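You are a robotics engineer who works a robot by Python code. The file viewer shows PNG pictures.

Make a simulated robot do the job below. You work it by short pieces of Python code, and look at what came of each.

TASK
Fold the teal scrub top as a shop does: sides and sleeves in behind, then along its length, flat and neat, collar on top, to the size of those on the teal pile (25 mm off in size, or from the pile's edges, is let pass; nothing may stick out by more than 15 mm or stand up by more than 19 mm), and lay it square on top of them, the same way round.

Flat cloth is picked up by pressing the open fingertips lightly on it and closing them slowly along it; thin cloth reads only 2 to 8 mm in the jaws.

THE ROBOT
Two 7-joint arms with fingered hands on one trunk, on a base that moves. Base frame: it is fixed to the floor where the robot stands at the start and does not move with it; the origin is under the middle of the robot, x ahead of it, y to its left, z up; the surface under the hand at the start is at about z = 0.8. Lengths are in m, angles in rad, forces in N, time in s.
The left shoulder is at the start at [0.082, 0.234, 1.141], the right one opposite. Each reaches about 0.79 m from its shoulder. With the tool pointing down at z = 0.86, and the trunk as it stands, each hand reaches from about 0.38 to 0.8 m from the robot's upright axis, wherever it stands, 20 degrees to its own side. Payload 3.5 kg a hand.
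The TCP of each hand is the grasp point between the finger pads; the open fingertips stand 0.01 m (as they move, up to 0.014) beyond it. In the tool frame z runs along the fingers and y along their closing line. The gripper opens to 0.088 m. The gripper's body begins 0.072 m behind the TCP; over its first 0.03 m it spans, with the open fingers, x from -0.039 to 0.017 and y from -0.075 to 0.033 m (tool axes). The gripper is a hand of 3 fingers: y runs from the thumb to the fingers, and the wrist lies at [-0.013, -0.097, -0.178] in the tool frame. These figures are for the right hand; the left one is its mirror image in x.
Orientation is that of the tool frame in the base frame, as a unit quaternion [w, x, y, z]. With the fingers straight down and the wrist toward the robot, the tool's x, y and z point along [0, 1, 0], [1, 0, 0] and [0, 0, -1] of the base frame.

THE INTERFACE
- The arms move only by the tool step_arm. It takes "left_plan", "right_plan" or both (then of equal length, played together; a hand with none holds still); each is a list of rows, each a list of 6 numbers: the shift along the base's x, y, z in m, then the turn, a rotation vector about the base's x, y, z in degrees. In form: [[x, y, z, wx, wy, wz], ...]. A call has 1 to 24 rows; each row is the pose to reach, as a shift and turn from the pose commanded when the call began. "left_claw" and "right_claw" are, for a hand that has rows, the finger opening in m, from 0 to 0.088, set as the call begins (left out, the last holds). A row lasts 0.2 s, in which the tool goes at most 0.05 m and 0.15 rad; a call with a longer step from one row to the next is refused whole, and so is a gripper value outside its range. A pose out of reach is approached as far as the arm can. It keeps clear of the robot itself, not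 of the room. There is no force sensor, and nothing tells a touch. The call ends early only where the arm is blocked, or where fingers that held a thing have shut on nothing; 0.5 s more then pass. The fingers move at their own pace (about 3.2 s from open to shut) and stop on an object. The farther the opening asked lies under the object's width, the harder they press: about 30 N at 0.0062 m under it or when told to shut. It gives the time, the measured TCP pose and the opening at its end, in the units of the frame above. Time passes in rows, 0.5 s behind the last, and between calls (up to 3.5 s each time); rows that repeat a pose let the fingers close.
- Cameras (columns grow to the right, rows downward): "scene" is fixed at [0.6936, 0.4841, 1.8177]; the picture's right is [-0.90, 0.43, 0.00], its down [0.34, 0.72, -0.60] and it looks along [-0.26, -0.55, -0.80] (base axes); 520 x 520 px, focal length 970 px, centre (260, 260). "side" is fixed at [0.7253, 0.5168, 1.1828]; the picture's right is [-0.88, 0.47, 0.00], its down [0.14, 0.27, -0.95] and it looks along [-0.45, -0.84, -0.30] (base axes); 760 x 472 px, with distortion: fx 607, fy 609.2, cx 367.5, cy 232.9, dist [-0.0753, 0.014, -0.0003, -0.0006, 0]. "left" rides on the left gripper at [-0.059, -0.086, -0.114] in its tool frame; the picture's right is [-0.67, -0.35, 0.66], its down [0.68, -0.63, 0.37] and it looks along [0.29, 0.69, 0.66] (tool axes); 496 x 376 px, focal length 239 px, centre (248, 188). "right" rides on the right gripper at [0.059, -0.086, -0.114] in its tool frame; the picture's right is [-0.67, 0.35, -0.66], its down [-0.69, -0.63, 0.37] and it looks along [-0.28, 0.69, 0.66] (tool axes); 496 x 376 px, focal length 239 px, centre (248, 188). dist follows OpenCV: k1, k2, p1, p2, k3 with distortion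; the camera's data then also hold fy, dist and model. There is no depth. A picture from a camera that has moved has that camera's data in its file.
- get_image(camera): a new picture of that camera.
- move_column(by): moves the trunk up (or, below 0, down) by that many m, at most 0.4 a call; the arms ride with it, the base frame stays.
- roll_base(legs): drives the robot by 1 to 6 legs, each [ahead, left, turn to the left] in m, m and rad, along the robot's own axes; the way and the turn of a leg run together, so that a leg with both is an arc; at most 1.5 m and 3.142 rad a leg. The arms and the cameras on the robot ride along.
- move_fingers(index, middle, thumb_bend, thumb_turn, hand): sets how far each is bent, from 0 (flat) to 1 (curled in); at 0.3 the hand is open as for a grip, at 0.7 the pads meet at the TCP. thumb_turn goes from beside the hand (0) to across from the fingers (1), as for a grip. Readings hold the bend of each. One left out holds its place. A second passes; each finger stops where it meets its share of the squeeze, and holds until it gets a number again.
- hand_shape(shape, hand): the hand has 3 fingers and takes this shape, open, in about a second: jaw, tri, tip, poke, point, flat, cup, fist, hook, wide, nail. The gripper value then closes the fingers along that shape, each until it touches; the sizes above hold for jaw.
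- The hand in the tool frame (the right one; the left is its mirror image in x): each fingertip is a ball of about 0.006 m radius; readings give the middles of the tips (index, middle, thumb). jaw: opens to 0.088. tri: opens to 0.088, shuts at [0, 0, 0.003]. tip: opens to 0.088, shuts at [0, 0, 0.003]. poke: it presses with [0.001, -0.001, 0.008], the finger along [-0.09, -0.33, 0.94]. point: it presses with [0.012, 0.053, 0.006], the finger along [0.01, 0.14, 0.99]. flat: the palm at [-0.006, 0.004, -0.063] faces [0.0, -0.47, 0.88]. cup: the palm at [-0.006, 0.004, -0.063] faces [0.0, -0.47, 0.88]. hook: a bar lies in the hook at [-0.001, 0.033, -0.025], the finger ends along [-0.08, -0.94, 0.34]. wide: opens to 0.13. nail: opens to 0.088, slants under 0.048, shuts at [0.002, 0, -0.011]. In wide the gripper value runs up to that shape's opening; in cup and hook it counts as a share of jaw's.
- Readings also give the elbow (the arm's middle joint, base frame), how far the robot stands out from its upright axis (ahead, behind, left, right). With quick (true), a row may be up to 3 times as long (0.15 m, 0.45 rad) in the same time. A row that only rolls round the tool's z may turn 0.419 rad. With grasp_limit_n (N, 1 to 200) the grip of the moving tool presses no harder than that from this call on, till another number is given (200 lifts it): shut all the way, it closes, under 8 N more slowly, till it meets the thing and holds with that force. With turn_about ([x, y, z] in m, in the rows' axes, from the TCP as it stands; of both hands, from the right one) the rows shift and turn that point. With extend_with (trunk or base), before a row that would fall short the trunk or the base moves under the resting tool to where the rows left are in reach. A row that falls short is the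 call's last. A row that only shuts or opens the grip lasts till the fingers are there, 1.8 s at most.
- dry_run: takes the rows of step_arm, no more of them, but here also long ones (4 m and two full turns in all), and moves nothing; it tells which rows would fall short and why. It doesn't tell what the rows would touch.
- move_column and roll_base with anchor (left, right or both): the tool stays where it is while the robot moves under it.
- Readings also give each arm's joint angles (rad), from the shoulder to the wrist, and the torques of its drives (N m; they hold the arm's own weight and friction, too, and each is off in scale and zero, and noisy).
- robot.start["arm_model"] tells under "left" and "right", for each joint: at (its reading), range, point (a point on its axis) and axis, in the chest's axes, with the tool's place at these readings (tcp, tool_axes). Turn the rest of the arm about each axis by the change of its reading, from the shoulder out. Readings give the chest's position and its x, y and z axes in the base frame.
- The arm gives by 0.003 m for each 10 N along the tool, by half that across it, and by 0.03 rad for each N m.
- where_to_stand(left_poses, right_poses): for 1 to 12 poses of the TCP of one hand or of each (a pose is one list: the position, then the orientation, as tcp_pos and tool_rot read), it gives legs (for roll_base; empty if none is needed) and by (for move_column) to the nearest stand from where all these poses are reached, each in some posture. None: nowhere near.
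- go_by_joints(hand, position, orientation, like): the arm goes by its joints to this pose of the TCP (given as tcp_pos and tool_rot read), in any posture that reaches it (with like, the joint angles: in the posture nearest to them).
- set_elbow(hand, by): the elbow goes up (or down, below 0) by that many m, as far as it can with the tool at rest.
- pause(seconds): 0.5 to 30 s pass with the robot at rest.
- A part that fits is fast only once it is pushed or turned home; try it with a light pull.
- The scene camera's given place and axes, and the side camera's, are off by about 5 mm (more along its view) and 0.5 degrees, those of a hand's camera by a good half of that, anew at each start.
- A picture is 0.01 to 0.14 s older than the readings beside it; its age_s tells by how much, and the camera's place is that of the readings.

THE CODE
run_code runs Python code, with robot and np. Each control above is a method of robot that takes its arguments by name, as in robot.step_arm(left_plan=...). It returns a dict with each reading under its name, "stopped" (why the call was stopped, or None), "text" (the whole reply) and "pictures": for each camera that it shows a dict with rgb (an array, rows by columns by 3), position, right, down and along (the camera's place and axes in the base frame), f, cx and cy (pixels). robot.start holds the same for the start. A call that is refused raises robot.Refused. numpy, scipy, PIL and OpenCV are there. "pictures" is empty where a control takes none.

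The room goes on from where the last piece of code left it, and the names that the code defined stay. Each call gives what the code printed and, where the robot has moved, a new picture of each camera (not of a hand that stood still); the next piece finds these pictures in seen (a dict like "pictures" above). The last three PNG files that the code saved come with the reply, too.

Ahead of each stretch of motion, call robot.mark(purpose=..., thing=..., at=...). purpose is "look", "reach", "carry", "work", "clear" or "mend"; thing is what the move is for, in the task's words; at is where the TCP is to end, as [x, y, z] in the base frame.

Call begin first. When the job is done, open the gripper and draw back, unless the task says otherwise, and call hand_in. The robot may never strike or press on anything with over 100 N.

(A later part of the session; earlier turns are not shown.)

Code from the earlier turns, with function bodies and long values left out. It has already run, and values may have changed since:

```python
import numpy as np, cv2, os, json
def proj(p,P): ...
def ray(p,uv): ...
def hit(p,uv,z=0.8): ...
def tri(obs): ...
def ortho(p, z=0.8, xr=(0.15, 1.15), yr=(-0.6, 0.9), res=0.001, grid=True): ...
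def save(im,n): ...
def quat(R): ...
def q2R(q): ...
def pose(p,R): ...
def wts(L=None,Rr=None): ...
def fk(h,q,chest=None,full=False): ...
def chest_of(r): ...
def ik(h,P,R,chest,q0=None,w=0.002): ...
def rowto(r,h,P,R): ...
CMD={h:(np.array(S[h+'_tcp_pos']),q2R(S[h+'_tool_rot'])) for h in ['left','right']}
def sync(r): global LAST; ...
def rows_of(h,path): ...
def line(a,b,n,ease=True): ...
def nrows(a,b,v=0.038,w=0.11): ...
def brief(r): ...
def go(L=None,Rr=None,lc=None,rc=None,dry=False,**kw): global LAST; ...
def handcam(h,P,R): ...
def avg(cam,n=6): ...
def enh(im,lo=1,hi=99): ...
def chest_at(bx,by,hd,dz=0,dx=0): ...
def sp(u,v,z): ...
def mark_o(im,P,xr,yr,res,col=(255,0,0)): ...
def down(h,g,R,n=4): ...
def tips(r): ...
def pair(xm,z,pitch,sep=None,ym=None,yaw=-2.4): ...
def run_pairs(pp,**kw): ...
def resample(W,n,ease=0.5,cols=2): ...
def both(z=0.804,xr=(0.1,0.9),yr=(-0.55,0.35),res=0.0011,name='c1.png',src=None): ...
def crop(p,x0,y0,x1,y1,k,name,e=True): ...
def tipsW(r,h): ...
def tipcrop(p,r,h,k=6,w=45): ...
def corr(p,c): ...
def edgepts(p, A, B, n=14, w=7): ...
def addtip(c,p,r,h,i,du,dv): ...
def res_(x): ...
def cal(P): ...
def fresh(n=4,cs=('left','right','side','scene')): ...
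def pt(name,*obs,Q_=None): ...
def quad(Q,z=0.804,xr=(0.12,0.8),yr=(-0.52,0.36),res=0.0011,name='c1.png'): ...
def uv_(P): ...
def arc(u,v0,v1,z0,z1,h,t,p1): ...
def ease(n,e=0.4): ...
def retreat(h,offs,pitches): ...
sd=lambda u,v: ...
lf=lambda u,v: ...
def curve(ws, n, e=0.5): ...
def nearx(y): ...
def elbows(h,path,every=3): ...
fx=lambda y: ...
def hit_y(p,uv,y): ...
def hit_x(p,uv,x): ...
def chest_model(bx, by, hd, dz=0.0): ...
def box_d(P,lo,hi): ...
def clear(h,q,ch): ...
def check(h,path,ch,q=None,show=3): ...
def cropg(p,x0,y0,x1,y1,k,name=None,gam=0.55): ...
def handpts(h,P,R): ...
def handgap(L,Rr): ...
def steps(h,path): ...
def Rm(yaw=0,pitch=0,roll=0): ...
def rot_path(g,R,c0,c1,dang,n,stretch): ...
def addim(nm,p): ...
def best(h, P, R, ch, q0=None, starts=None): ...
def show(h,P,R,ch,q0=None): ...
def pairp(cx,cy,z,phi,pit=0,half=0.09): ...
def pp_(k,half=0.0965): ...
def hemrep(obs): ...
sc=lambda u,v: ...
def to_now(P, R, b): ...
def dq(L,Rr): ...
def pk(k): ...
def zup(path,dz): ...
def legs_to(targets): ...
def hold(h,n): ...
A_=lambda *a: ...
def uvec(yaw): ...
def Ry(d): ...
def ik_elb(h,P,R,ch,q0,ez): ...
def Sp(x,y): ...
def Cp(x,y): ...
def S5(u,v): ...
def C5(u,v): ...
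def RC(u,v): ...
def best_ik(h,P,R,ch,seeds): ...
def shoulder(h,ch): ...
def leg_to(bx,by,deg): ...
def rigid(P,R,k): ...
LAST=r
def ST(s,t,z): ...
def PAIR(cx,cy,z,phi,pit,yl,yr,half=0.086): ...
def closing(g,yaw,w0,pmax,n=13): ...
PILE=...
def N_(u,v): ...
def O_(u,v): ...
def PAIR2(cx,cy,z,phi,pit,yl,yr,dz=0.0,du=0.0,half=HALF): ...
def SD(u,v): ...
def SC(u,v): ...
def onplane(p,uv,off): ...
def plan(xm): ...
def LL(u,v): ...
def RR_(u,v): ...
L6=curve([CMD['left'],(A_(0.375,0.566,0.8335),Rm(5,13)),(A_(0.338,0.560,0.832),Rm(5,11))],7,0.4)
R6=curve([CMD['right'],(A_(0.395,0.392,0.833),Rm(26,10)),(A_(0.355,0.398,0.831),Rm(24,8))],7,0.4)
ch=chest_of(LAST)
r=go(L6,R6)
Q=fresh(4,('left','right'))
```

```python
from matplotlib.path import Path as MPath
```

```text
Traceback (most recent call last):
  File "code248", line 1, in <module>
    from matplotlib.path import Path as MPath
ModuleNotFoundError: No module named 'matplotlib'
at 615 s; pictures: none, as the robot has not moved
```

```python
def campose(h,P,R):
    s=-1 if h=='left' else 1
    if h=='left': pos=[-0.059,-0.086,-0.114]; rt=[-0.67,-0.35,0.66]; dn=[0.68,-0.63,0.37]; al=[0.29,0.69,0.66]
    else: pos=[0.059,-0.086,-0.114]; rt=[-0.67,0.35,-0.66]; dn=[-0.69,-0.63,0.37]; al=[-0.28,0.69,0.66]
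    return dict(position=np.array(P)+R@pos,right=R@rt,down=R@dn,along=R@al,f=239,cx=248,cy=188)
MASK=np.zeros((376,496),np.uint8); cv2.fillPoly(MASK,[np.array([(0,195),(165,138),(225,160),(265,205),(292,275),(215,300),(145,265),(70,376),(0,376)])],1)
def vis(h,P,R,pts):
    uv,z=proj(campose(h,P,R),pts); u=uv[:,0]; v=uv[:,1]
    ok=(z>0)&(u>3)&(u<492)&(v>3)&(v<372)
    ui=np.clip(u if h=='left' else 495-u,0,495).astype(int); vi=np.clip(v,0,375).astype(int)
    return ok&(MASK[vi,ui]==0)
G=np.array([(x,y,0.84) for x in np.linspace(0.36,0.88,9) for y in np.linspace(0.33,0.62,6)])
ch=chest_of(LAST)
for h,cands in (('left',[(x,y,z,yw,p) for x in (0.42,0.48,0.54) for y in (0.48,0.54,0.60) for z in (0.98,1.04,1.10) for yw in (0,15,30,45) for p in (-15,0,15)]),('right',[(x,y,z,yw,p) for x in (0.36,0.42,0.48) for y in (0.2,0.26,0.32) for z in (0.92,0.98,1.04) for yw in (10,25,40,55) for p in (-15,0,15)])):
    res=[]
    for c in cands:
        res.append((vis(h,c[:3],Rm(c[3],c[4]),G).mean(),c))
    res.sort(key=lambda a:-a[0]+0.3*(a[1][2]-0.9))
    print(h,[(round(a,2),c) for a,c in res[:12]])
```

```text
left [(np.float64(0.94), (0.42, 0.48, 1.1, 30, 0)), (np.float64(0.94), (0.42, 0.54, 1.1, 0, -15)), (np.float64(0.93), (0.42, 0.54, 1.1, 0, 0)), (np.float64(0.91), (0.42, 0.48, 1.1, 15, -15)), (np.float64(0.91), (0.42, 0.48, 1.1, 15, 0)), (np.float64(0.91), (0.42, 0.6, 1.1, 0, -15)), (np.float64(0.91), (0.48, 0.48, 1.1, 15, -15)), (np.float64(0.91), (0.48, 0.48, 1.1, 30, -15)), (np.float64(0.91), (0.48, 0.48, 1.1, 45, -15)), (np.float64(0.91), (0.48, 0.54, 1.1, 0, -15)), (np.float64(0.91), (0.48, 0.54, 1.1, 15, -15)), (np.float64(0.91), (0.54, 0.48, 1.1, 45, -15))]
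right [(np.float64(0.96), (0.36, 0.32, 0.98, 10, 0)), (np.float64(0.96), (0.36, 0.32, 1.04, 10, 0)), (np.float64(0.94), (0.36, 0.26, 0.98, 25, 0)), (np.float64(0.94), (0.36, 0.2, 1.04, 25, 0)), (np.float64(0.94), (0.36, 0.26, 1.04, 25, 0)), (np.float64(0.93), (0.36, 0.2, 0.98, 25, 15)), (np.float64(0.93), (0.36, 0.32, 0.98, 10, 15)), (np.float64(0.91), (0.36, 0.32, 0.92, 10, 15)), (np.float64(0.93), (0.36, 0.2, 1.04, 25, 15)), (np.float64(0.93), (0.36, 0.26, 1.04, 10, 0)), (np.float64(0.91), (0.36, 0.26, 0.98, 25, 15)), (np.float64(0.91), (0.36, 0.26, 1.04, 25, 15))]
at 615 s; pictures: none, as the robot has not moved
```

```python
L7=curve([CMD['left'],(A_(0.336,0.560,0.86),Rm(5,12)),(A_(0.39,0.545,0.96),Rm(10,12)),(A_(0.47,0.52,1.04),Rm(18,8))],10,0.5)
R7=curve([CMD['right'],(A_(0.350,0.395,0.855),Rm(24,8)),(A_(0.36,0.33,0.93),Rm(24,8)),(A_(0.39,0.27,0.97),Rm(24,6))],10,0.5)
check('left',L7,ch,show=2);check('right',R7,ch,show=3);print(dq(L7,R7));handgap(L7,R7);steps('left',L7);steps('right',R7)
print(vis('left',*L7[-1],G).reshape(9,6).astype(int)[::-1,::-1]);print(vis('right',*R7[-1],G).reshape(9,6).astype(int)[::-1,::-1])
```

```text
left [0.34 0.56 0.85] err 0.0 0.0 elb [-0.    0.59  1.2 ] clr [0.07 0.08 0.13 0.16] q [ 1.9  1.6 -2.4  2.   0.1 -0.3  2. ]
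   left [0.35 0.56 0.9 ] err 0.0 0.0 elb [-0.01  0.58  1.22] clr [0.07 0.13 0.14 0.16] q [ 2.2  1.7 -2.5  2.   0.5 -0.3  1.6]
   left [0.38 0.55 0.95] err 0.0 0.0 elb [0.   0.57 1.25] clr [0.08 0.18 0.15 0.15] q [ 2.4  1.6 -2.5  2.   0.9 -0.4  1.4]
   left [0.42 0.54 1.  ] err 0.0 0.0 elb [0.04 0.55 1.28] clr [0.08 0.23 0.17 0.14] q [ 2.5  1.4 -2.5  1.9  1.3 -0.5  1.3]
   left [0.46 0.52 1.03] err 0.0 0.0 elb [0.07 0.52 1.3 ] clr [0.08 0.27 0.2  0.13] q [ 2.5  1.3 -2.5  1.7  1.6 -0.6  1.2]
   left [0.47 0.52 1.04] err 0.0 0.0 elb [0.08 0.52 1.31] clr [0.08 0.28 0.2  0.12] q [ 2.5  1.2 -2.5  1.7  1.7 -0.6  1.1]
left worst clear (cab,tab,wall,body) [0.07 0.08 0.13 0.12] maxerr 0.0001
   right [0.35 0.4  0.84] err 0.0 0.0 elb [0.31 0.06 1.05] clr [0.18 0.08 0.37 0.02] q [ 1.6 -0.1 -1.4  1.2  1.1 -1.7  2.1]
   right [0.35 0.37 0.9 ] err 0.0 0.0 elb [0.34 0.03 1.07] clr [0.19 0.14 0.4  0.03] q [ 1.7  0.  -1.3  1.4  1.2 -1.9  2.2]
   right [0.37 0.31 0.94] err 0.0 0.0 elb [ 0.37 -0.01  1.1 ] clr [0.23 0.18 0.45 0.05] q [ 1.7  0.2 -1.2  1.7  1.4 -2.   2.3]
   right [0.39 0.27 0.97] err 0.0 0.0 elb [ 0.39 -0.06  1.11] clr [0.28 0.21 0.49 0.07] q [ 1.7  0.4 -1.2  1.8  1.5 -2.1  2.2]
right worst clear (cab,tab,wall,body) [0.18 0.08 0.37 0.02] maxerr 0.0
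every row is in reach
hand gap [0.032 0.034 0.041 0.054 0.073 0.092 0.103 0.113 0.122 0.129]
left 10 max step 0.034 0.041
right 10 max step 0.027 0.011
[[1 1 1 1 1 1]
 [1 1 1 1 1 1]
 [1 1 1 1 1 1]
 [1 1 1 1 1 1]
 [1 1 1 1 1 0]
 [1 1 1 1 1 0]
 [1 1 1 1 0 0]
 [1 1 1 0 0 0]
 [0 0 0 0 0 0]]
[[1 1 1 1 1 0]
 [1 1 1 1 1 0]
 [1 1 1 1 1 0]
 [1 1 1 1 1 1]
 [1 1 1 1 1 1]
 [1 1 1 1 1 1]
 [1 1 1 1 1 1]
 [0 1 1 1 1 1]
 [0 0 0 1 1 1]]
at 615 s; pictures: scene, side
```

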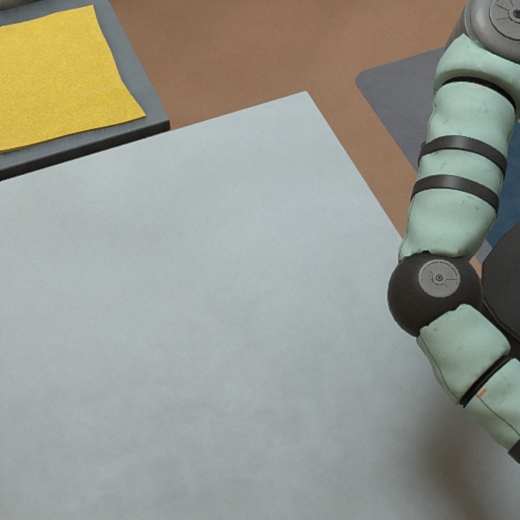

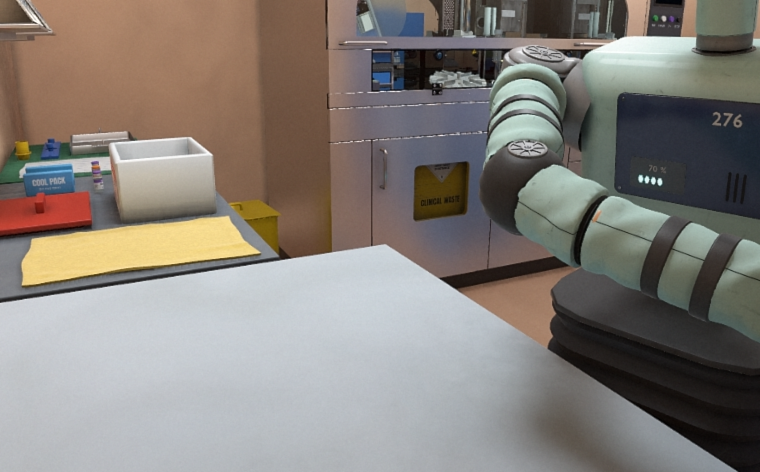

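```python
L7=curve([CMD['left'],(A_(0.336,0.560,0.86),Rm(5,12)),(A_(0.38,0.545,0.95),Rm(10,12)),(A_(0.44,0.52,1.02),Rm(15,10))],10,0.5)
R7=curve([CMD['right'],(A_(0.350,0.395,0.855),Rm(24,8)),(A_(0.355,0.34,0.92),Rm(22,8)),(A_(0.375,0.28,0.96),Rm(20,6))],10,0.5)
check('left',L7,ch,show=0);check('right',R7,ch,show=0);s=dq(L7,R7);print(s)
if s.startswith('every'):
    robot.mark(purpose="clear",thing="teal scrub top",at=[0.44,0.52,1.02])
    r=go(L7,R7); tips(r)
    Q=fresh(6,('left','right')); QA=Q
    save(cropg(Q['left'],0,0,496,376,2,None,0.7),'c1.png')
    save(cropg(Q['right'],0,0,496,376,2,None,0.7),'c2.png')
    save(np.hstack([ortho(Q['left'],0.85,(0.3,0.95),(0.25,0.72),0.0008),ortho(Q['right'],0.85,(0.3,0.95),(0.25,0.72),0.0008)]),'c3.png')
```

```text
left worst clear (cab,tab,wall,body) [0.07 0.08 0.13 0.13] maxerr 0.0001
right worst clear (cab,tab,wall,body) [0.18 0.08 0.37 0.02] maxerr 0.0
every row is in reach
stopped: None t 617.8
  left [0.44   0.5219 1.0196] w 0.0356 q [ 2.23  1.5  -2.1   1.86  1.44 -0.78  1.22] elb [0.04, 0.5619, 1.254] tq [8.99, 0.05, 5.48, -2.22, -0.04, 0.12, 0.01]
  right [0.3749 0.2812 0.9603] w 0.0383 q [ 1.89  0.37 -1.39  1.78  1.56 -1.92  2.39] elb [0.38, -0.035, 1.164] tq [12.0, 4.15, 6.6, -0.85, -0.4, -0.31, -0.03]
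  base [-0.044, 0.0475, 0.278] chest [-0.0175, 0.057, 1.1103] [0.944, 0.2707, -0.1887] [-0.189, 0.266] [0.65, 0.24, 0.55, 0.3]
left [[-0.005, 0.0247, 0.0027], [0.009, 0.025, 0.0032], [-0.0001, -0.0242, 0.0032]] [0.54, 0.54, 0.54, 1.0] [-0.05 -0.23 -0.08] [ 0.      0.0019 -0.0004]
right [[0.0055, 0.024, 0.003], [-0.0088, 0.0245, 0.0031], [-0.0003, -0.0261, 0.0023]] [0.53, 0.53, 0.52, 1.0] [-0.15 -0.04  0.13] [-0.0001  0.0012  0.0003]
at 618 s; pictures: scene, right, left, side, c1.png, c2.png, c3.png
```

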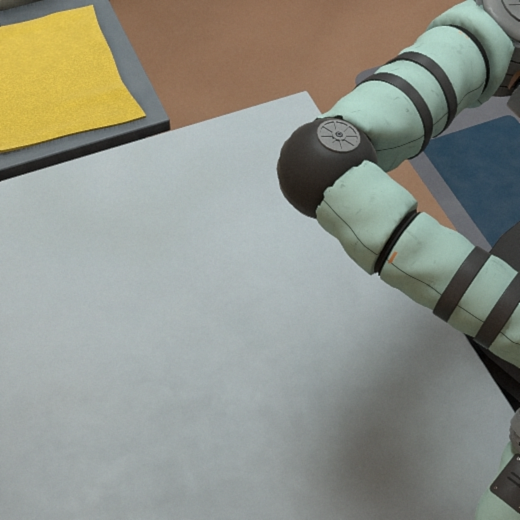

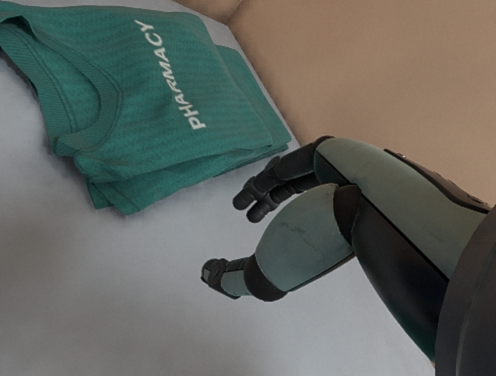

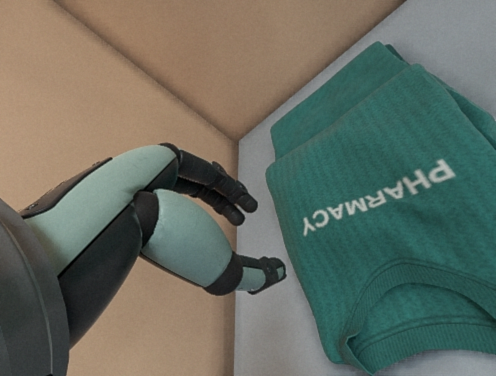

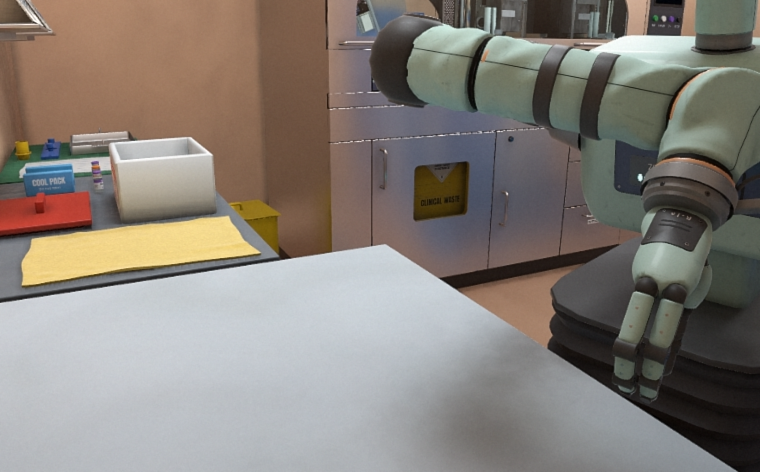

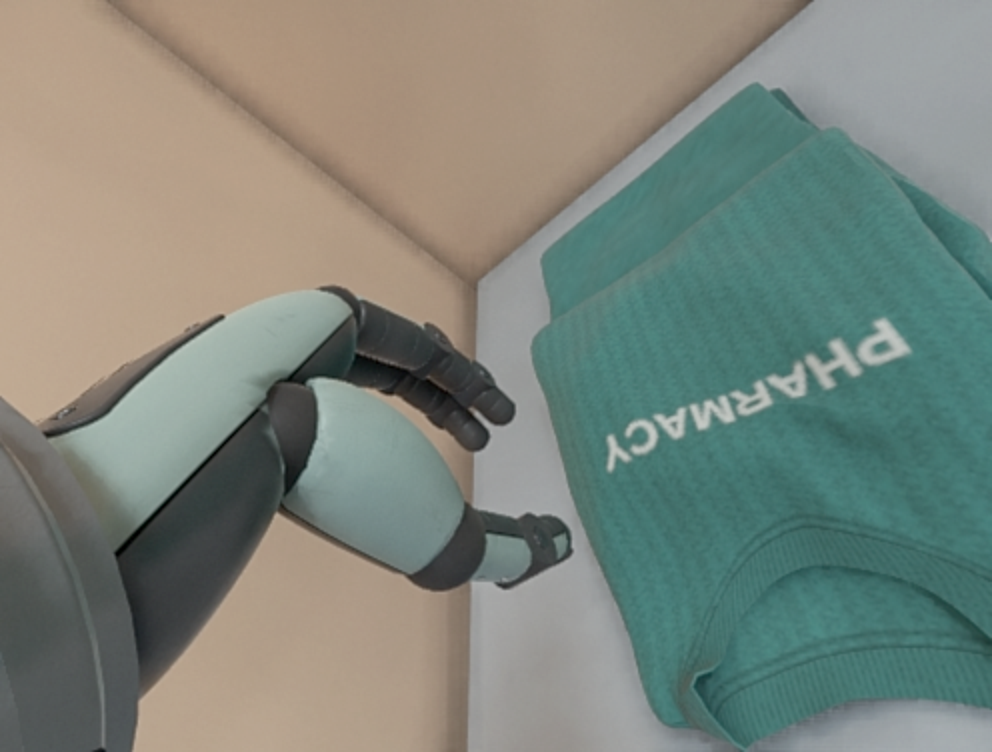

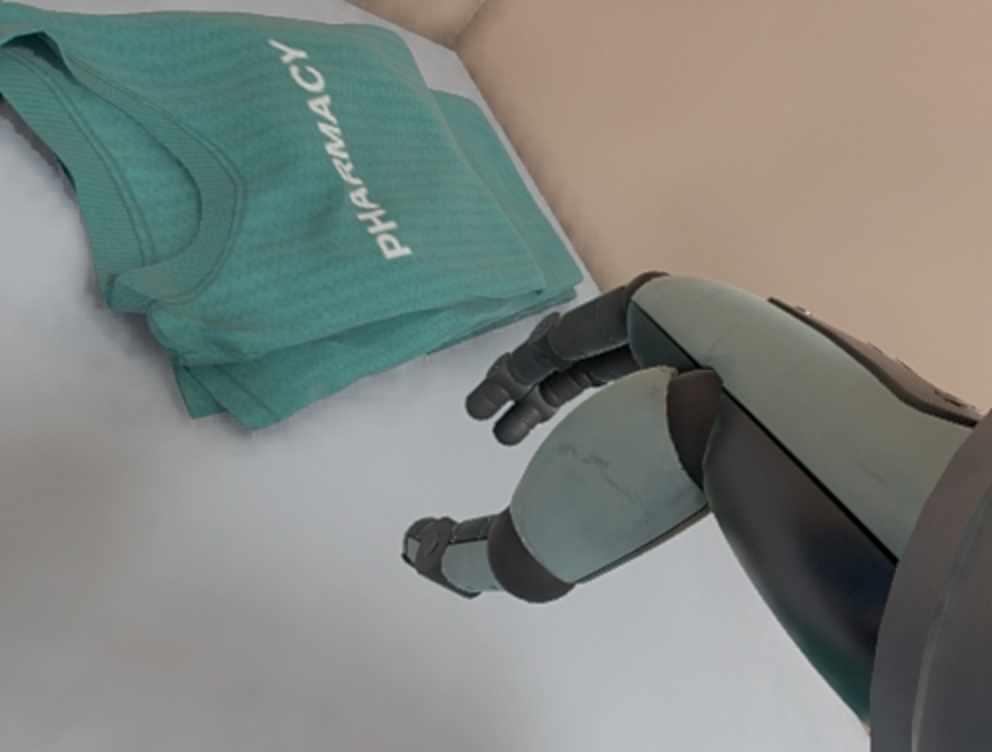

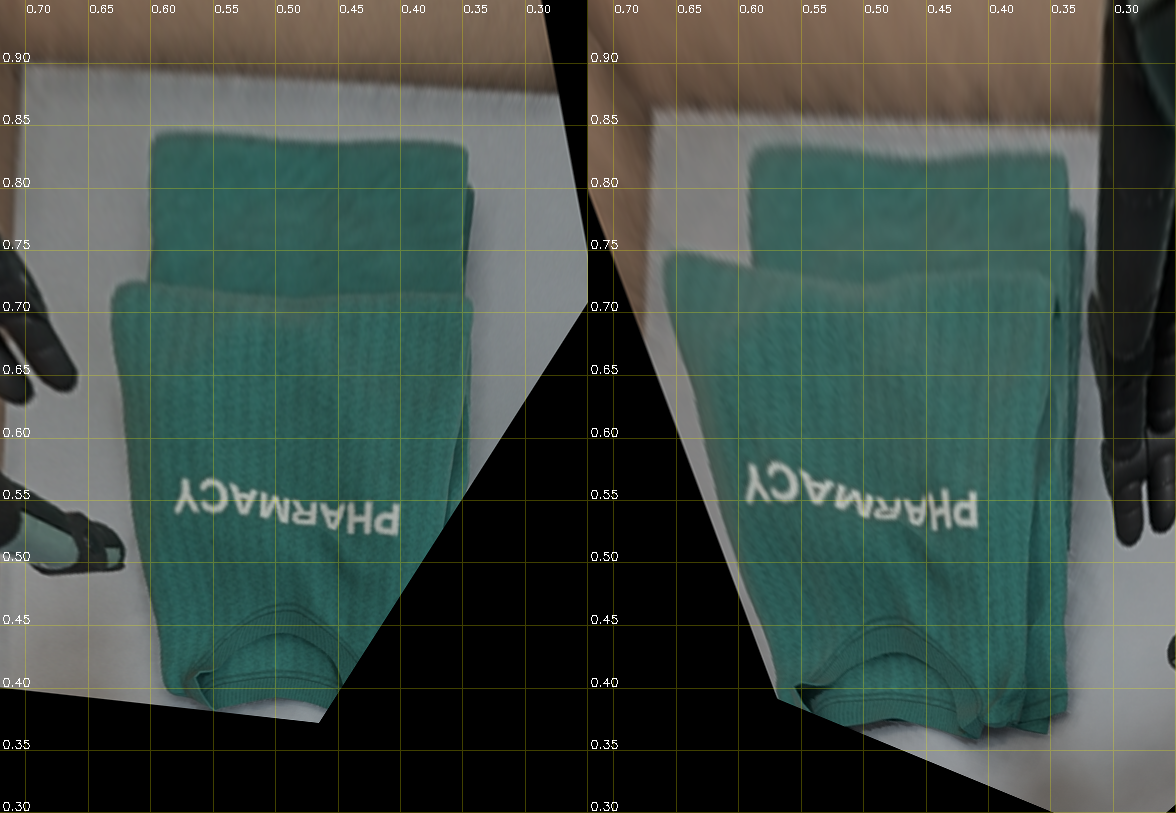

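```python
save(cropg(Q['left'],250,20,496,376,4,None,0.6),'c1.png')
save(cropg(Q['right'],0,0,310,230,4,None,0.6),'c2.png')
```

```text
at 618 s; pictures: c1.png, c2.png
```

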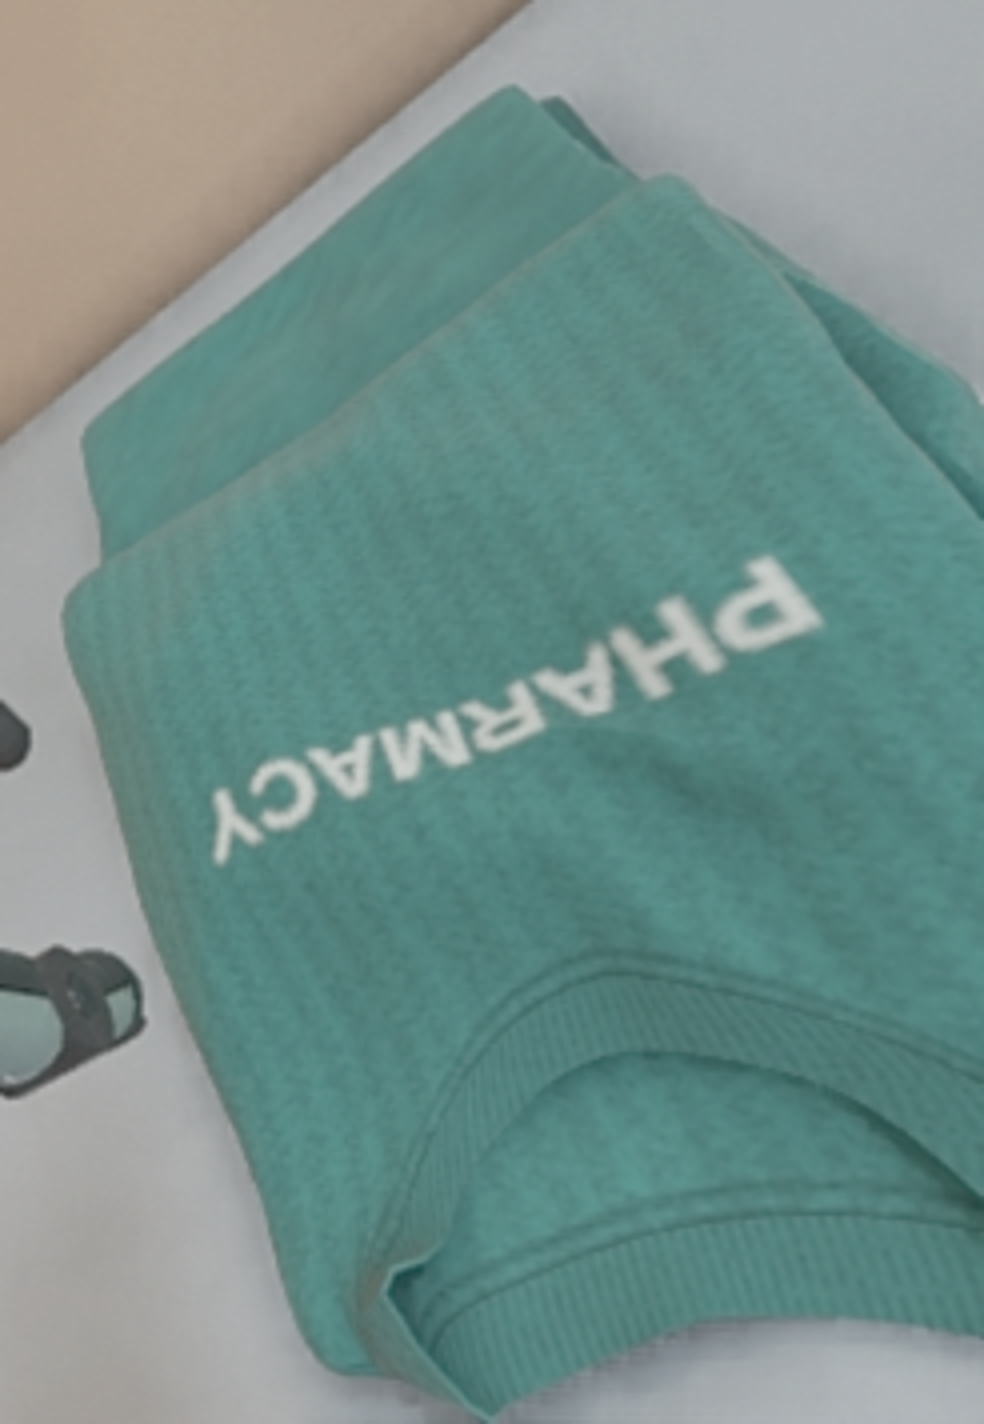

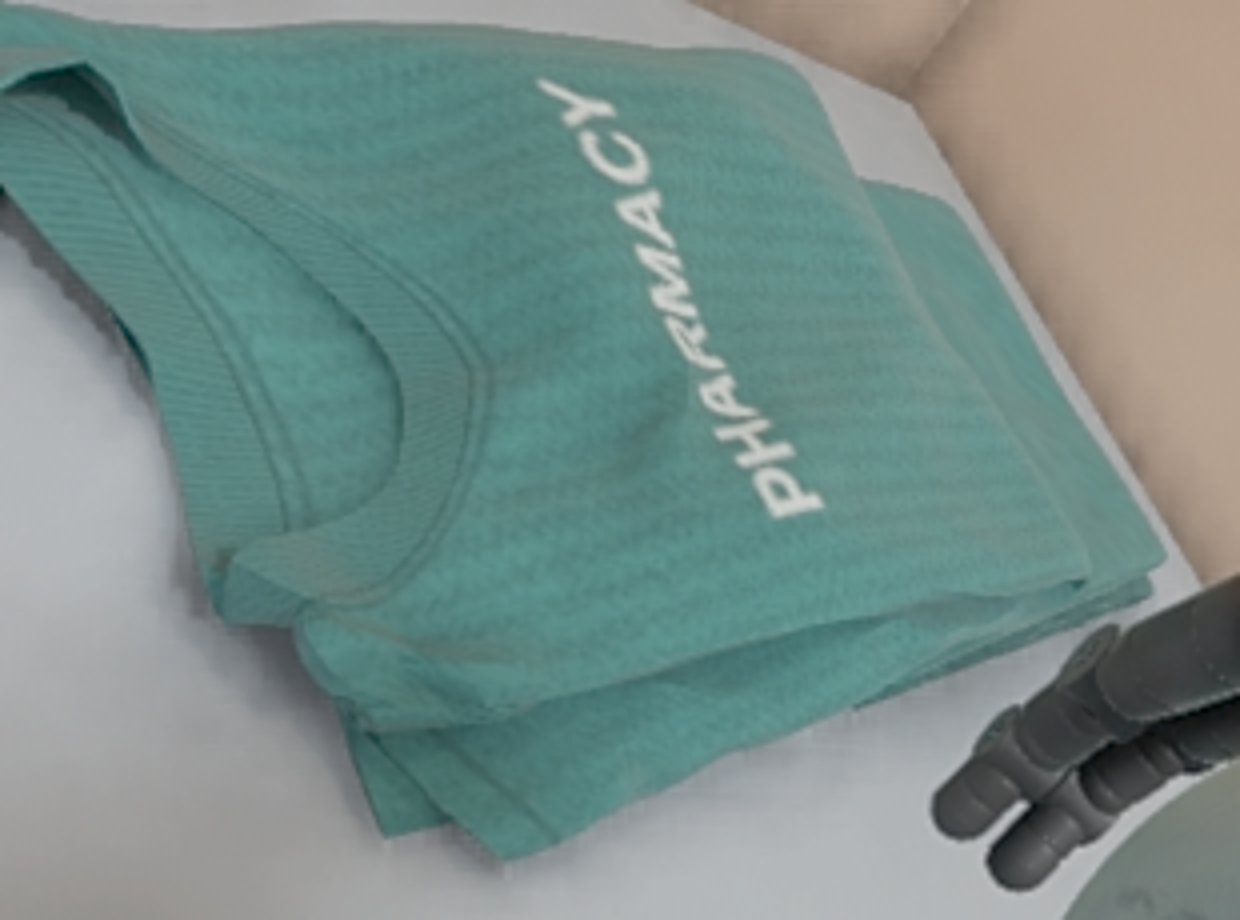

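```python
def Lp(u,v): return ('left',(250+u/4-0.5,20+v/4-0.5))
def Rp(u,v): return ('right',(u/4-0.5,v/4-0.5))
pt('Ytop',Lp(218,862),Rp(541,84)); pt('Ybot',Lp(220,793),Rp(612,108)); pt('Ptop',Lp(820,622),Rp(776,517)); pt('Pbot',Lp(770,560),Rp(820,505))
pt('R mid',Lp(495,745),Rp(660,315));pt('A',Lp(588,707),Rp(705,400))
pt('collar V',Lp(612,955),Rp(490,375)); pt('Ltip flip',Lp(388,1278),Rp(85,65)); pt('Ltip2',Lp(432,1255),Rp(140,150))
pt('fold L',Lp(75,595),Rp(790,62)); pt('fold R',Lp(675,180),Rp(1087,565))
pt('pile farL',Lp(85,432),Rp(945,200)); pt('pile farR',Lp(515,88),Rp(1166,556)); pt('pile farR low',Lp(555,98),Rp(1152,592))
for n,(u,v),z in (('hemR1',(508,858),0.803),('hemR2',(385,835),0.803),('shoulderR',(355,725),0.822),('colR',(225,620),0.825),('edge',(745,750),0.803),('edge',(855,707),0.803),('topedge',(700,670),0.85)):
    print(n,np.round(hit(Q['right'],Rp(u,v)[1],z),3))
for n,(u,v),z in (('shL',(330,1368),0.82),('colL',(490,1420),0.825),('Ledge',(215,1080),0.85),('Ledge',(130,860),0.86)):
    print(n,np.round(hit(Q['left'],Lp(u,v)[1],z),3))
# dense stereo by plane sweep
def sweep(A,B,xr,yr,zs,res=0.002,win=9):
    best=None
    def hp(im):
        g=im.astype(np.float32).mean(2); return g-cv2.GaussianBlur(g,(0,0),5)
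    S=[]
    for z in zs:
        a=hp(ortho(A,z,xr,yr,res,False)); b=hp(ortho(B,z,xr,yr,res,False))
        f=lambda x:cv2.GaussianBlur(x,(0,0),win/2)
        S.append(f(a*b)/np.sqrt(f(a*a)*f(b*b)+1e-3))
    S=np.array(S); return np.array(zs)[S.argmax(0)],S.max(0)
Z,C=sweep(Q['left'],Q['right'],(0.36,0.88),(0.33,0.64),np.arange(0.80,0.90,0.002))
np.set_printoptions(linewidth=200)
print('y   ',np.round(0.64-0.002*np.arange(5,155,10),2))
for i in range(5,260,10): print(round(0.88-0.002*i,2),' '.join(f'{(Z[i,j]-0.8)*1000:4.0f}' if C[i,j]>0.55 else '   .' for j in range(5,155,10)))
```

```text
Ytop [0.5305 0.5726 0.864 ] [0.0004 0.0004]
Ybot [0.5501 0.5624 0.8701] [0.0005 0.0005]
Ptop [0.5166 0.4039 0.8602] [0.0003 0.0003]
Pbot [0.5354 0.4032 0.8645] [0.0001 0.0001]
R mid [0.5231 0.4815 0.8616] [0.0021 0.0021]
A [0.5294 0.4561 0.8513] [0.0001 0.0001]
collar V [0.4744 0.4849 0.8273] [0.0001 0.0001]
Ltip flip [0.4121 0.5705 0.8349] [0.0027 0.0027]
Ltip2 [0.4196 0.562  0.8203] [0.0006 0.0006]
fold L [0.658  0.5941 0.8906] [0.0034 0.0034]
fold R [0.6812 0.3487 0.8681] [0.0013 0.0013]
pile farL [0.8463 0.5998 0.8439] [0.0023 0.0023]
pile farR [0.8449 0.3422 0.8401] [0.0013 0.0013]
pile farR low [0.8552 0.3285 0.8158] [0.0008 0.0008]
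hemR1 [0.408 0.346 0.803]
hemR2 [0.384 0.365 0.803]
shoulderR [0.384 0.389 0.822]
colR [0.371 0.42  0.825]
edge [0.502 0.346 0.803]
edge [0.565 0.344 0.803]
topedge [0.462 0.366 0.85 ]
shL [0.4  0.6  0.82]
colL [0.384 0.559 0.825]
Ledge [0.471 0.599 0.85 ]
Ledge [0.552 0.609 0.86 ]
y    [0.63 0.61 0.59 0.57 0.55 0.53 0.51 0.49 0.47 0.45 0.43 0.41 0.39 0.37 0.35]
0.87   36   36   36   36   36   36   34   34   32   34   36   38   38   38   24
0.85   38   38   36   38   36   36   34   32   32   32   34   36   38   38   28
0.83   38   38   38   40   38   34   32   30   28   32   36   36   38   40   32
0.81   38   38   38   38   34   32   32   30   28   32   32   34   34   40    .
0.79   38   38   38   38   34   34   34   34    .    .   34   34   36    .    .
0.77    .   38   38    .    .    .    .    .    .    .    .   36   34    .    .
0.75    .    .    .    .    .    .    .    .    .    .    .   38    .    .    .
0.73    .    .    .    .    .    .    .    .    .    .    .    .    .    .    .
0.71    .    .    2    .    .   66    .    .   66    .   68    .    .    .    .
0.69    .   78    .    .   66   68   66   66   68   70   70   72   72    .    .
0.67   38   80   80    .    .    .    .   72    .   72   72   70    .    .    .
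0.65   38   78   78    .   26    .   76   74   74   72   70    .   66    .    .
0.63    .   74   72   82   82   80   74   68   72   72   70   66    .    .    .
0.61    .   66   66    .   82    .   70   66   68   72   70   66   66    .   58
0.59    .   60   62    .    .    .   66   62   64   68   70   64   64   60   58
0.57    .   56    .   68   70   68   62   58   60   64   68   64   64   56   56
0.55    .   50    .   68   70   68   62   56   54   56   64   64   64    .    .
0.53   36   40    .   66   66   66   62   56   56   56   60   62   62    .    .
0.51    .   38    .    .   66   66   62   58   56   56   58   60    .    .    .
0.49    .    .    .    .    .    .    .   48   44   46   50    .    .    .    .
0.47    .    .    .    .    .    .    .   12   36   34    .    .    .    .    .
0.45    .    .    .    .    .   14   14   12   10   30    .    .    .    .    .
0.43    .    .    .    .    .    8    6    0   24    .    .    .    .    .    .
0.41    .    .    .    .    .    .    .    0    .    .    .    .    .    .    .
0.39    .    .    .    .    .   32    .    .    .    .    .    .    .    .    .
0.37    .    .    .    .   26   32    .    .    .    .    .    .    .    .    .
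at 618 s; pictures: none, as the robot has not moved
```

```python
FT=np.array([0.0,0.089,-0.016])
def flatpose(tip,yaw,pitch,roll=0):
    R=Rm(yaw,pitch,roll); return (np.array(tip)-R@FT,R)
q0=np.array(LAST['left_joint angles'])
for b in [(-0.03,0.06,-5,-0.06),(-0.04,0.055,-10,-0.06),(-0.045,0.05,-15,-0.06),(-0.05,0.05,-20,-0.06)]:
    ch2=chest_model(b[0],b[1],np.radians(b[2]),b[3])
    out=[]
    for tip,yw in (((0.83,0.475,0.853),15),((0.86,0.475,0.853),15),((0.82,0.59,0.853),25),((0.85,0.37,0.853),8)):
        P,R=flatpose(tip,yw,10); q,e,ea=ik('left',P,R,ch2,np.array([1.5,0.8,-1.5,1.0,0,-0.3,1.5])); out.append((round(e,3),round(ea,1),round(q[3],2)))
    q,e,ea=ik('left',A_(0.83,0.475,0.865),Rm(15,35),ch2,np.array([1.5,0.8,-1.5,1.0,0,-0.3,1.5])); out.append(('pinch',round(e,3),round(q[3],2)))
    print(b,out)
```

```text
(-0.03, 0.06, -5, -0.06) [(np.float64(0.0), np.float64(0.0), np.float64(0.83)), (np.float64(0.0), np.float64(0.1), np.float64(0.33)), (np.float64(0.0), np.float64(0.1), np.float64(0.41)), (np.float64(0.0), np.float64(0.0), np.float64(0.82)), ('pinch', np.float64(0.004), np.float64(0.23))]
(-0.04, 0.055, -10, -0.06) [(np.float64(0.0), np.float64(0.0), np.float64(0.88)), (np.float64(0.0), np.float64(0.0), np.float64(0.47)), (np.float64(0.0), np.float64(0.0), np.float64(0.46)), (np.float64(0.0), np.float64(0.0), np.float64(0.9)), ('pinch', np.float64(0.001), np.float64(0.31))]
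(-0.045, 0.05, -15, -0.06) [(np.float64(0.0), np.float64(0.0), np.float64(0.94)), (np.float64(0.0), np.float64(0.0), np.float64(0.61)), (np.float64(0.0), np.float64(0.0), np.float64(0.55)), (np.float64(0.0), np.float64(0.0), np.float64(0.99)), ('pinch', np.float64(0.0), np.float64(0.5))]
(-0.05, 0.05, -20, -0.06) [(np.float64(0.0), np.float64(0.0), np.float64(1.0)), (np.float64(0.0), np.float64(0.0), np.float64(0.7)), (np.float64(0.0), np.float64(0.0), np.float64(0.61)), (np.float64(0.0), np.float64(0.0), np.float64(1.06)), ('pinch', np.float64(0.0), np.float64(0.62))]
at 618 s; pictures: none, as the robot has not moved
```

```python
q=np.array(LAST['left_joint angles'])
for t in np.linspace(0,1,6):
    ch2=chest_model(-0.044-0.003*t,0.0475,np.radians(15.9-33*t),-0.018)
    q,e,ea=ik('left',*CMD['left'],ch2,q); print(round(t,1),np.round(q,2),round(e,3),clear('left',q,ch2))
ch2=chest_model(-0.047,0.048,np.radians(-17),-0.06)
res=[]
qr=np.array(LAST['right_joint angles'])
G2=np.array([(x,y,0.85) for x in np.linspace(0.40,0.88,9) for y in np.linspace(0.33,0.62,6)])
for x in (0.40,0.46,0.52,0.58):
  for y in (0.05,0.11,0.17):
    for z in (0.90,0.96,1.02):
      for yw in (20,35,50,65):
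        for p in (0,15):
            v=vis('right',(x,y,z),Rm(yw,p),G2).mean()
            if v>0.9:
                qq,e,ea=ik('right',A_(x,y,z),Rm(yw,p),ch2,qr); c,el=clear('right',qq,ch2)
                if e<0.001 and c[3]>0.03: res.append((round(v,2),(x,y,z,yw,p),np.round(qq,1).tolist(),c[3]))
res.sort(key=lambda a:(-a[1][1]-a[1][0]*0.5,-a[0]))
for a in res[:25]: print(a)
```

```text
0.0 [ 2.22  1.49 -2.1   1.85  1.45 -0.77  1.22] 0.0 (array([0.08, 0.26, 0.16, 0.14]), array([0.04, 0.56, 1.25]))
0.2 [ 2.25  1.72 -2.13  1.94  1.43 -0.86  1.21] 0.0 (array([0.08, 0.26, 0.15, 0.16]), array([0.04, 0.57, 1.24]))
0.4 [ 2.27  1.95 -2.11  2.02  1.44 -0.98  1.16] 0.0 (array([0.08, 0.26, 0.14, 0.17]), array([0.04, 0.58, 1.21]))
0.6 [ 2.25  2.19 -2.05  2.08  1.47 -1.09  1.1 ] 0.0 (array([0.08, 0.26, 0.15, 0.17]), array([0.04, 0.57, 1.17]))
0.8 [ 2.21  2.41 -1.96  2.11  1.51 -1.17  1.01] 0.0 (array([0.08, 0.26, 0.16, 0.16]), array([0.04, 0.56, 1.15]))
1.0 [ 1.52  2.55 -1.59  2.13  1.57 -0.78  0.93] 0.002 (array([0.11, 0.24, 0.2 , 0.15]), array([0.03, 0.52, 1.23]))
(np.float64(0.94), (0.46, 0.11, 1.02, 50, 15), [1.7, 0.3, -0.9, 1.6, 1.5, -1.3, 0.8], np.float64(0.06))
(np.float64(0.94), (0.4, 0.11, 1.02, 35, 15), [1.9, 0.4, -1.1, 1.9, 1.4, -1.5, 1.5], np.float64(0.05))
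(np.float64(0.96), (0.46, 0.05, 1.02, 50, 15), [1.6, 0.5, -0.9, 1.7, 1.6, -1.3, 0.7], np.float64(0.07))
(np.float64(0.94), (0.4, 0.05, 1.02, 50, 15), [1.6, 0.5, -0.9, 1.9, 1.5, -1.4, 1.0], np.float64(0.08))
(np.float64(0.91), (0.4, 0.05, 0.96, 50, 15), [1.6, 0.6, -1.1, 2.0, 1.4, -1.2, 1.0], np.float64(0.09))
at 618 s; pictures: none, as the robot has not moved
```

```python
ch=chest_of(LAST); q0=np.array(LAST['left_joint angles'])
for tip,yw,p in (((0.68,0.58,0.853),25,10),((0.70,0.585,0.853),25,10),((0.70,0.585,0.853),35,10),((0.70,0.52,0.853),25,10),((0.70,0.45,0.853),15,10),((0.70,0.38,0.853),10,10)):
    P,R=flatpose(tip,yw,p); q,e,ea=ik('left',P,R,ch,q0); print(tip,yw,np.round(P,3),round(e,3),round(ea,1),np.round(q,2),clear('left',q,ch), np.round(campose('left',P,R)['position'],3))
```

```text
(0.68, 0.58, 0.853) 25 [0.603 0.544 0.822] 0.0 0.0 [ 1.64  0.72 -2.01  0.78  1.49 -0.47  1.14] (array([0.05, 0.06, 0.2 , 0.1 ]), array([0.23, 0.47, 1.1 ])) [0.533 0.447 0.919]
(0.7, 0.585, 0.853) 25 [0.623 0.549 0.822] 0.0 0.1 [ 1.55  0.59 -1.82  0.47  1.73 -0.52  0.76] (array([0.05, 0.06, 0.2 , 0.09]), array([0.24, 0.44, 1.07])) [0.553 0.452 0.919]
(0.7, 0.585, 0.853) 35 [0.63  0.536 0.822] 0.001 0.1 [ 1.56  0.47 -1.89  0.33  1.68 -0.65  1.04] (array([0.05, 0.06, 0.22, 0.08]), array([0.25, 0.4 , 1.06])) [0.579 0.428 0.919]
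(0.7, 0.52, 0.853) 25 [0.623 0.484 0.822] 0.0 0.0 [ 1.67  0.61 -2.02  0.78  1.43 -0.56  1.33] (array([0.06, 0.06, 0.26, 0.09]), array([0.24, 0.44, 1.1 ])) [0.553 0.387 0.919]
(0.7, 0.45, 0.853) 15 [0.618 0.428 0.822] 0.0 0.0 [ 1.71  0.64 -2.    0.96  1.27 -0.51  1.38] (array([0.06, 0.06, 0.28, 0.09]), array([0.24, 0.44, 1.12])) [0.532 0.344 0.919]
(0.7, 0.38, 0.853) 10 [0.616 0.365 0.822] 0.0 0.0 [ 1.73  0.59 -1.97  1.05  1.16 -0.57  1.48] (array([0.06, 0.06, 0.29, 0.09]), array([0.25, 0.43, 1.12])) [0.524 0.289 0.919]
at 618 s; pictures: none, as the robot has not moved
```

```python
robot.mark(purpose="reach",thing="fold of the teal scrub top",at=[0.615,0.545,0.88])
r=robot.hand_shape(shape='flat',hand='left'); LAST=r
print(r['left_fingertips'],r['left_bend'],r['left_width'])
T=np.array(r['left_fingertips']); FT=T[:2].mean(0); print(FT)
for p in (10,15): print(p,np.round((T@Rm(0,p).T),4))
```

```text
[[-0.01, 0.079, -0.019], [0.009, 0.0838, -0.0113], [-0.0398, 0.0427, -0.0369]] [0.02, 0.05, 0.72, 0.22] 0.0805
[-0.0005   0.0814  -0.01515]
10 [[ 0.0745 -0.01    0.0324]
 [ 0.0806  0.009   0.0257]
 [ 0.0356 -0.0398  0.0438]]
15 [[ 0.0714 -0.01    0.0388]
 [ 0.078   0.009   0.0326]
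 [ 0.0317 -0.0398  0.0467]]
at 619 s; pictures: scene, left, side
```

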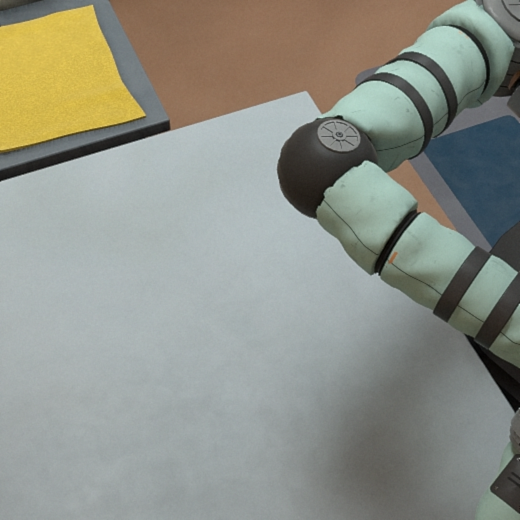

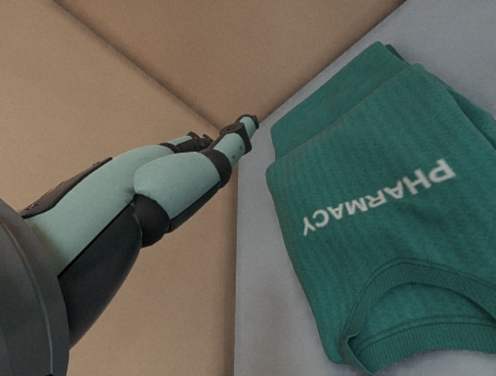

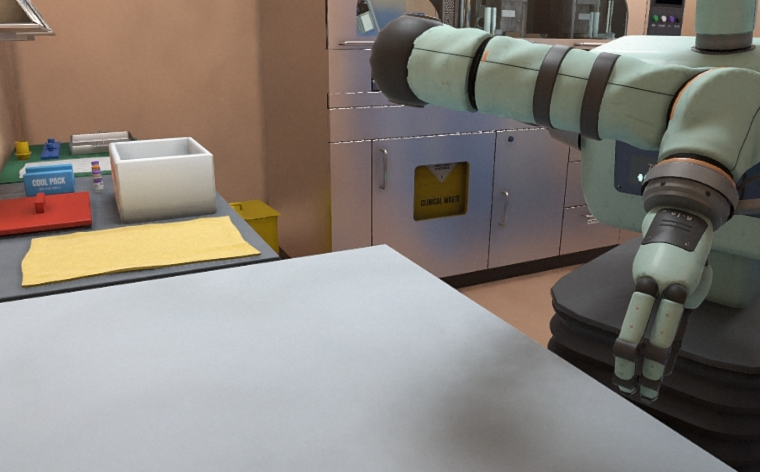

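```python
FT=np.array([0.004,0.083,-0.0125])
a=flatpose((0.685,0.582,0.905),25,10); b=flatpose((0.685,0.582,0.857),25,10)
L8=curve([CMD['left'],(A_(0.54,0.535,0.97),Rm(21,10)),(a[0]+A_(-0.008,-0.002,0.015),a[1]),a],9,0.3)+line(a,b,5)
check('left',L8,ch,show=4);s=dq(L8,None);print(s);steps('left',L8)
if s.startswith('every'):
    robot.mark(purpose="work",thing="fold of the teal scrub top",at=b[0].tolist())
    r=go(L8,None); tips(r)
    Q=fresh(4,('left','right'))
    save(cropg(Q['left'],0,0,496,376,2,None,0.7),'c1.png')
    save(cropg(Q['right'],0,0,310,230,4,None,0.6),'c2.png')
```

```text
left [0.46 0.52 1.01] err 0.0 0.0 elb [0.07 0.56 1.25] clr [0.07 0.25 0.16 0.14] q [ 2.2  1.4 -2.1  1.8  1.4 -0.8  1.2]
   left [0.55 0.54 0.96] err 0.0 0.0 elb [0.16 0.52 1.22] clr [0.07 0.19 0.2  0.12] q [ 2.   1.1 -2.1  1.3  1.5 -0.6  1.2]
   left [0.61 0.54 0.88] err 0.0 0.0 elb [0.23 0.47 1.13] clr [0.06 0.11 0.2  0.1 ] q [ 1.7  0.8 -2.   0.8  1.7 -0.6  1. ]
   left [0.61 0.54 0.84] err 0.0 0.0 elb [0.23 0.46 1.1 ] clr [0.05 0.07 0.2  0.1 ] q [ 1.6  0.7 -2.   0.7  1.6 -0.5  1. ]
   left [0.61 0.54 0.83] err 0.0 0.0 elb [0.23 0.46 1.09] clr [0.05 0.07 0.2  0.1 ] q [ 1.6  0.7 -2.   0.7  1.6 -0.5  1. ]
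left worst clear (cab,tab,wall,body) [0.05 0.07 0.16 0.1 ] maxerr 0.0
every row is in reach
left 14 max step 0.029 0.027
stopped: None t 622.9
  left [0.6142 0.5467 0.8302] w 0.0 q [ 1.66  0.7  -2.04  0.73  1.61 -0.46  1.05] elb [0.229, 0.459, 1.106] tq [15.36, 4.19, 2.64, -3.23, 0.1, 0.07, 0.01]
  right [0.3743 0.2815 0.9604] w 0.0383 q [ 1.89  0.37 -1.39  1.78  1.57 -1.93  2.4 ] elb [0.379, -0.034, 1.164] tq [11.57, 4.79, 6.7, -0.55, -0.42, -0.31, -0.03]
  base [-0.044, 0.0475, 0.278] chest [-0.0164, 0.0569, 1.1096] [0.9437, 0.2708, -0.1902] [-0.189, 0.266] [0.86, 0.24, 0.39, 0.3]
left [[-0.0105, 0.078, -0.017], [0.0088, 0.0885, -0.0161], [-0.0332, 0.0478, -0.0403]] [0.01, 0.0, 0.7, 0.0] [-0.08 -0.23 -0.1 ] [-0.0004  0.002  -0.0001]
right [[0.0055, 0.024, 0.003], [-0.0088, 0.0245, 0.0031], [-0.0003, -0.0261, 0.0023]] [0.53, 0.53, 0.52, 1.0] [-0.15 -0.04  0.13] [-0.0007  0.0015  0.0004]
at 624 s; pictures: scene, left, side, c1.png, c2.png
```

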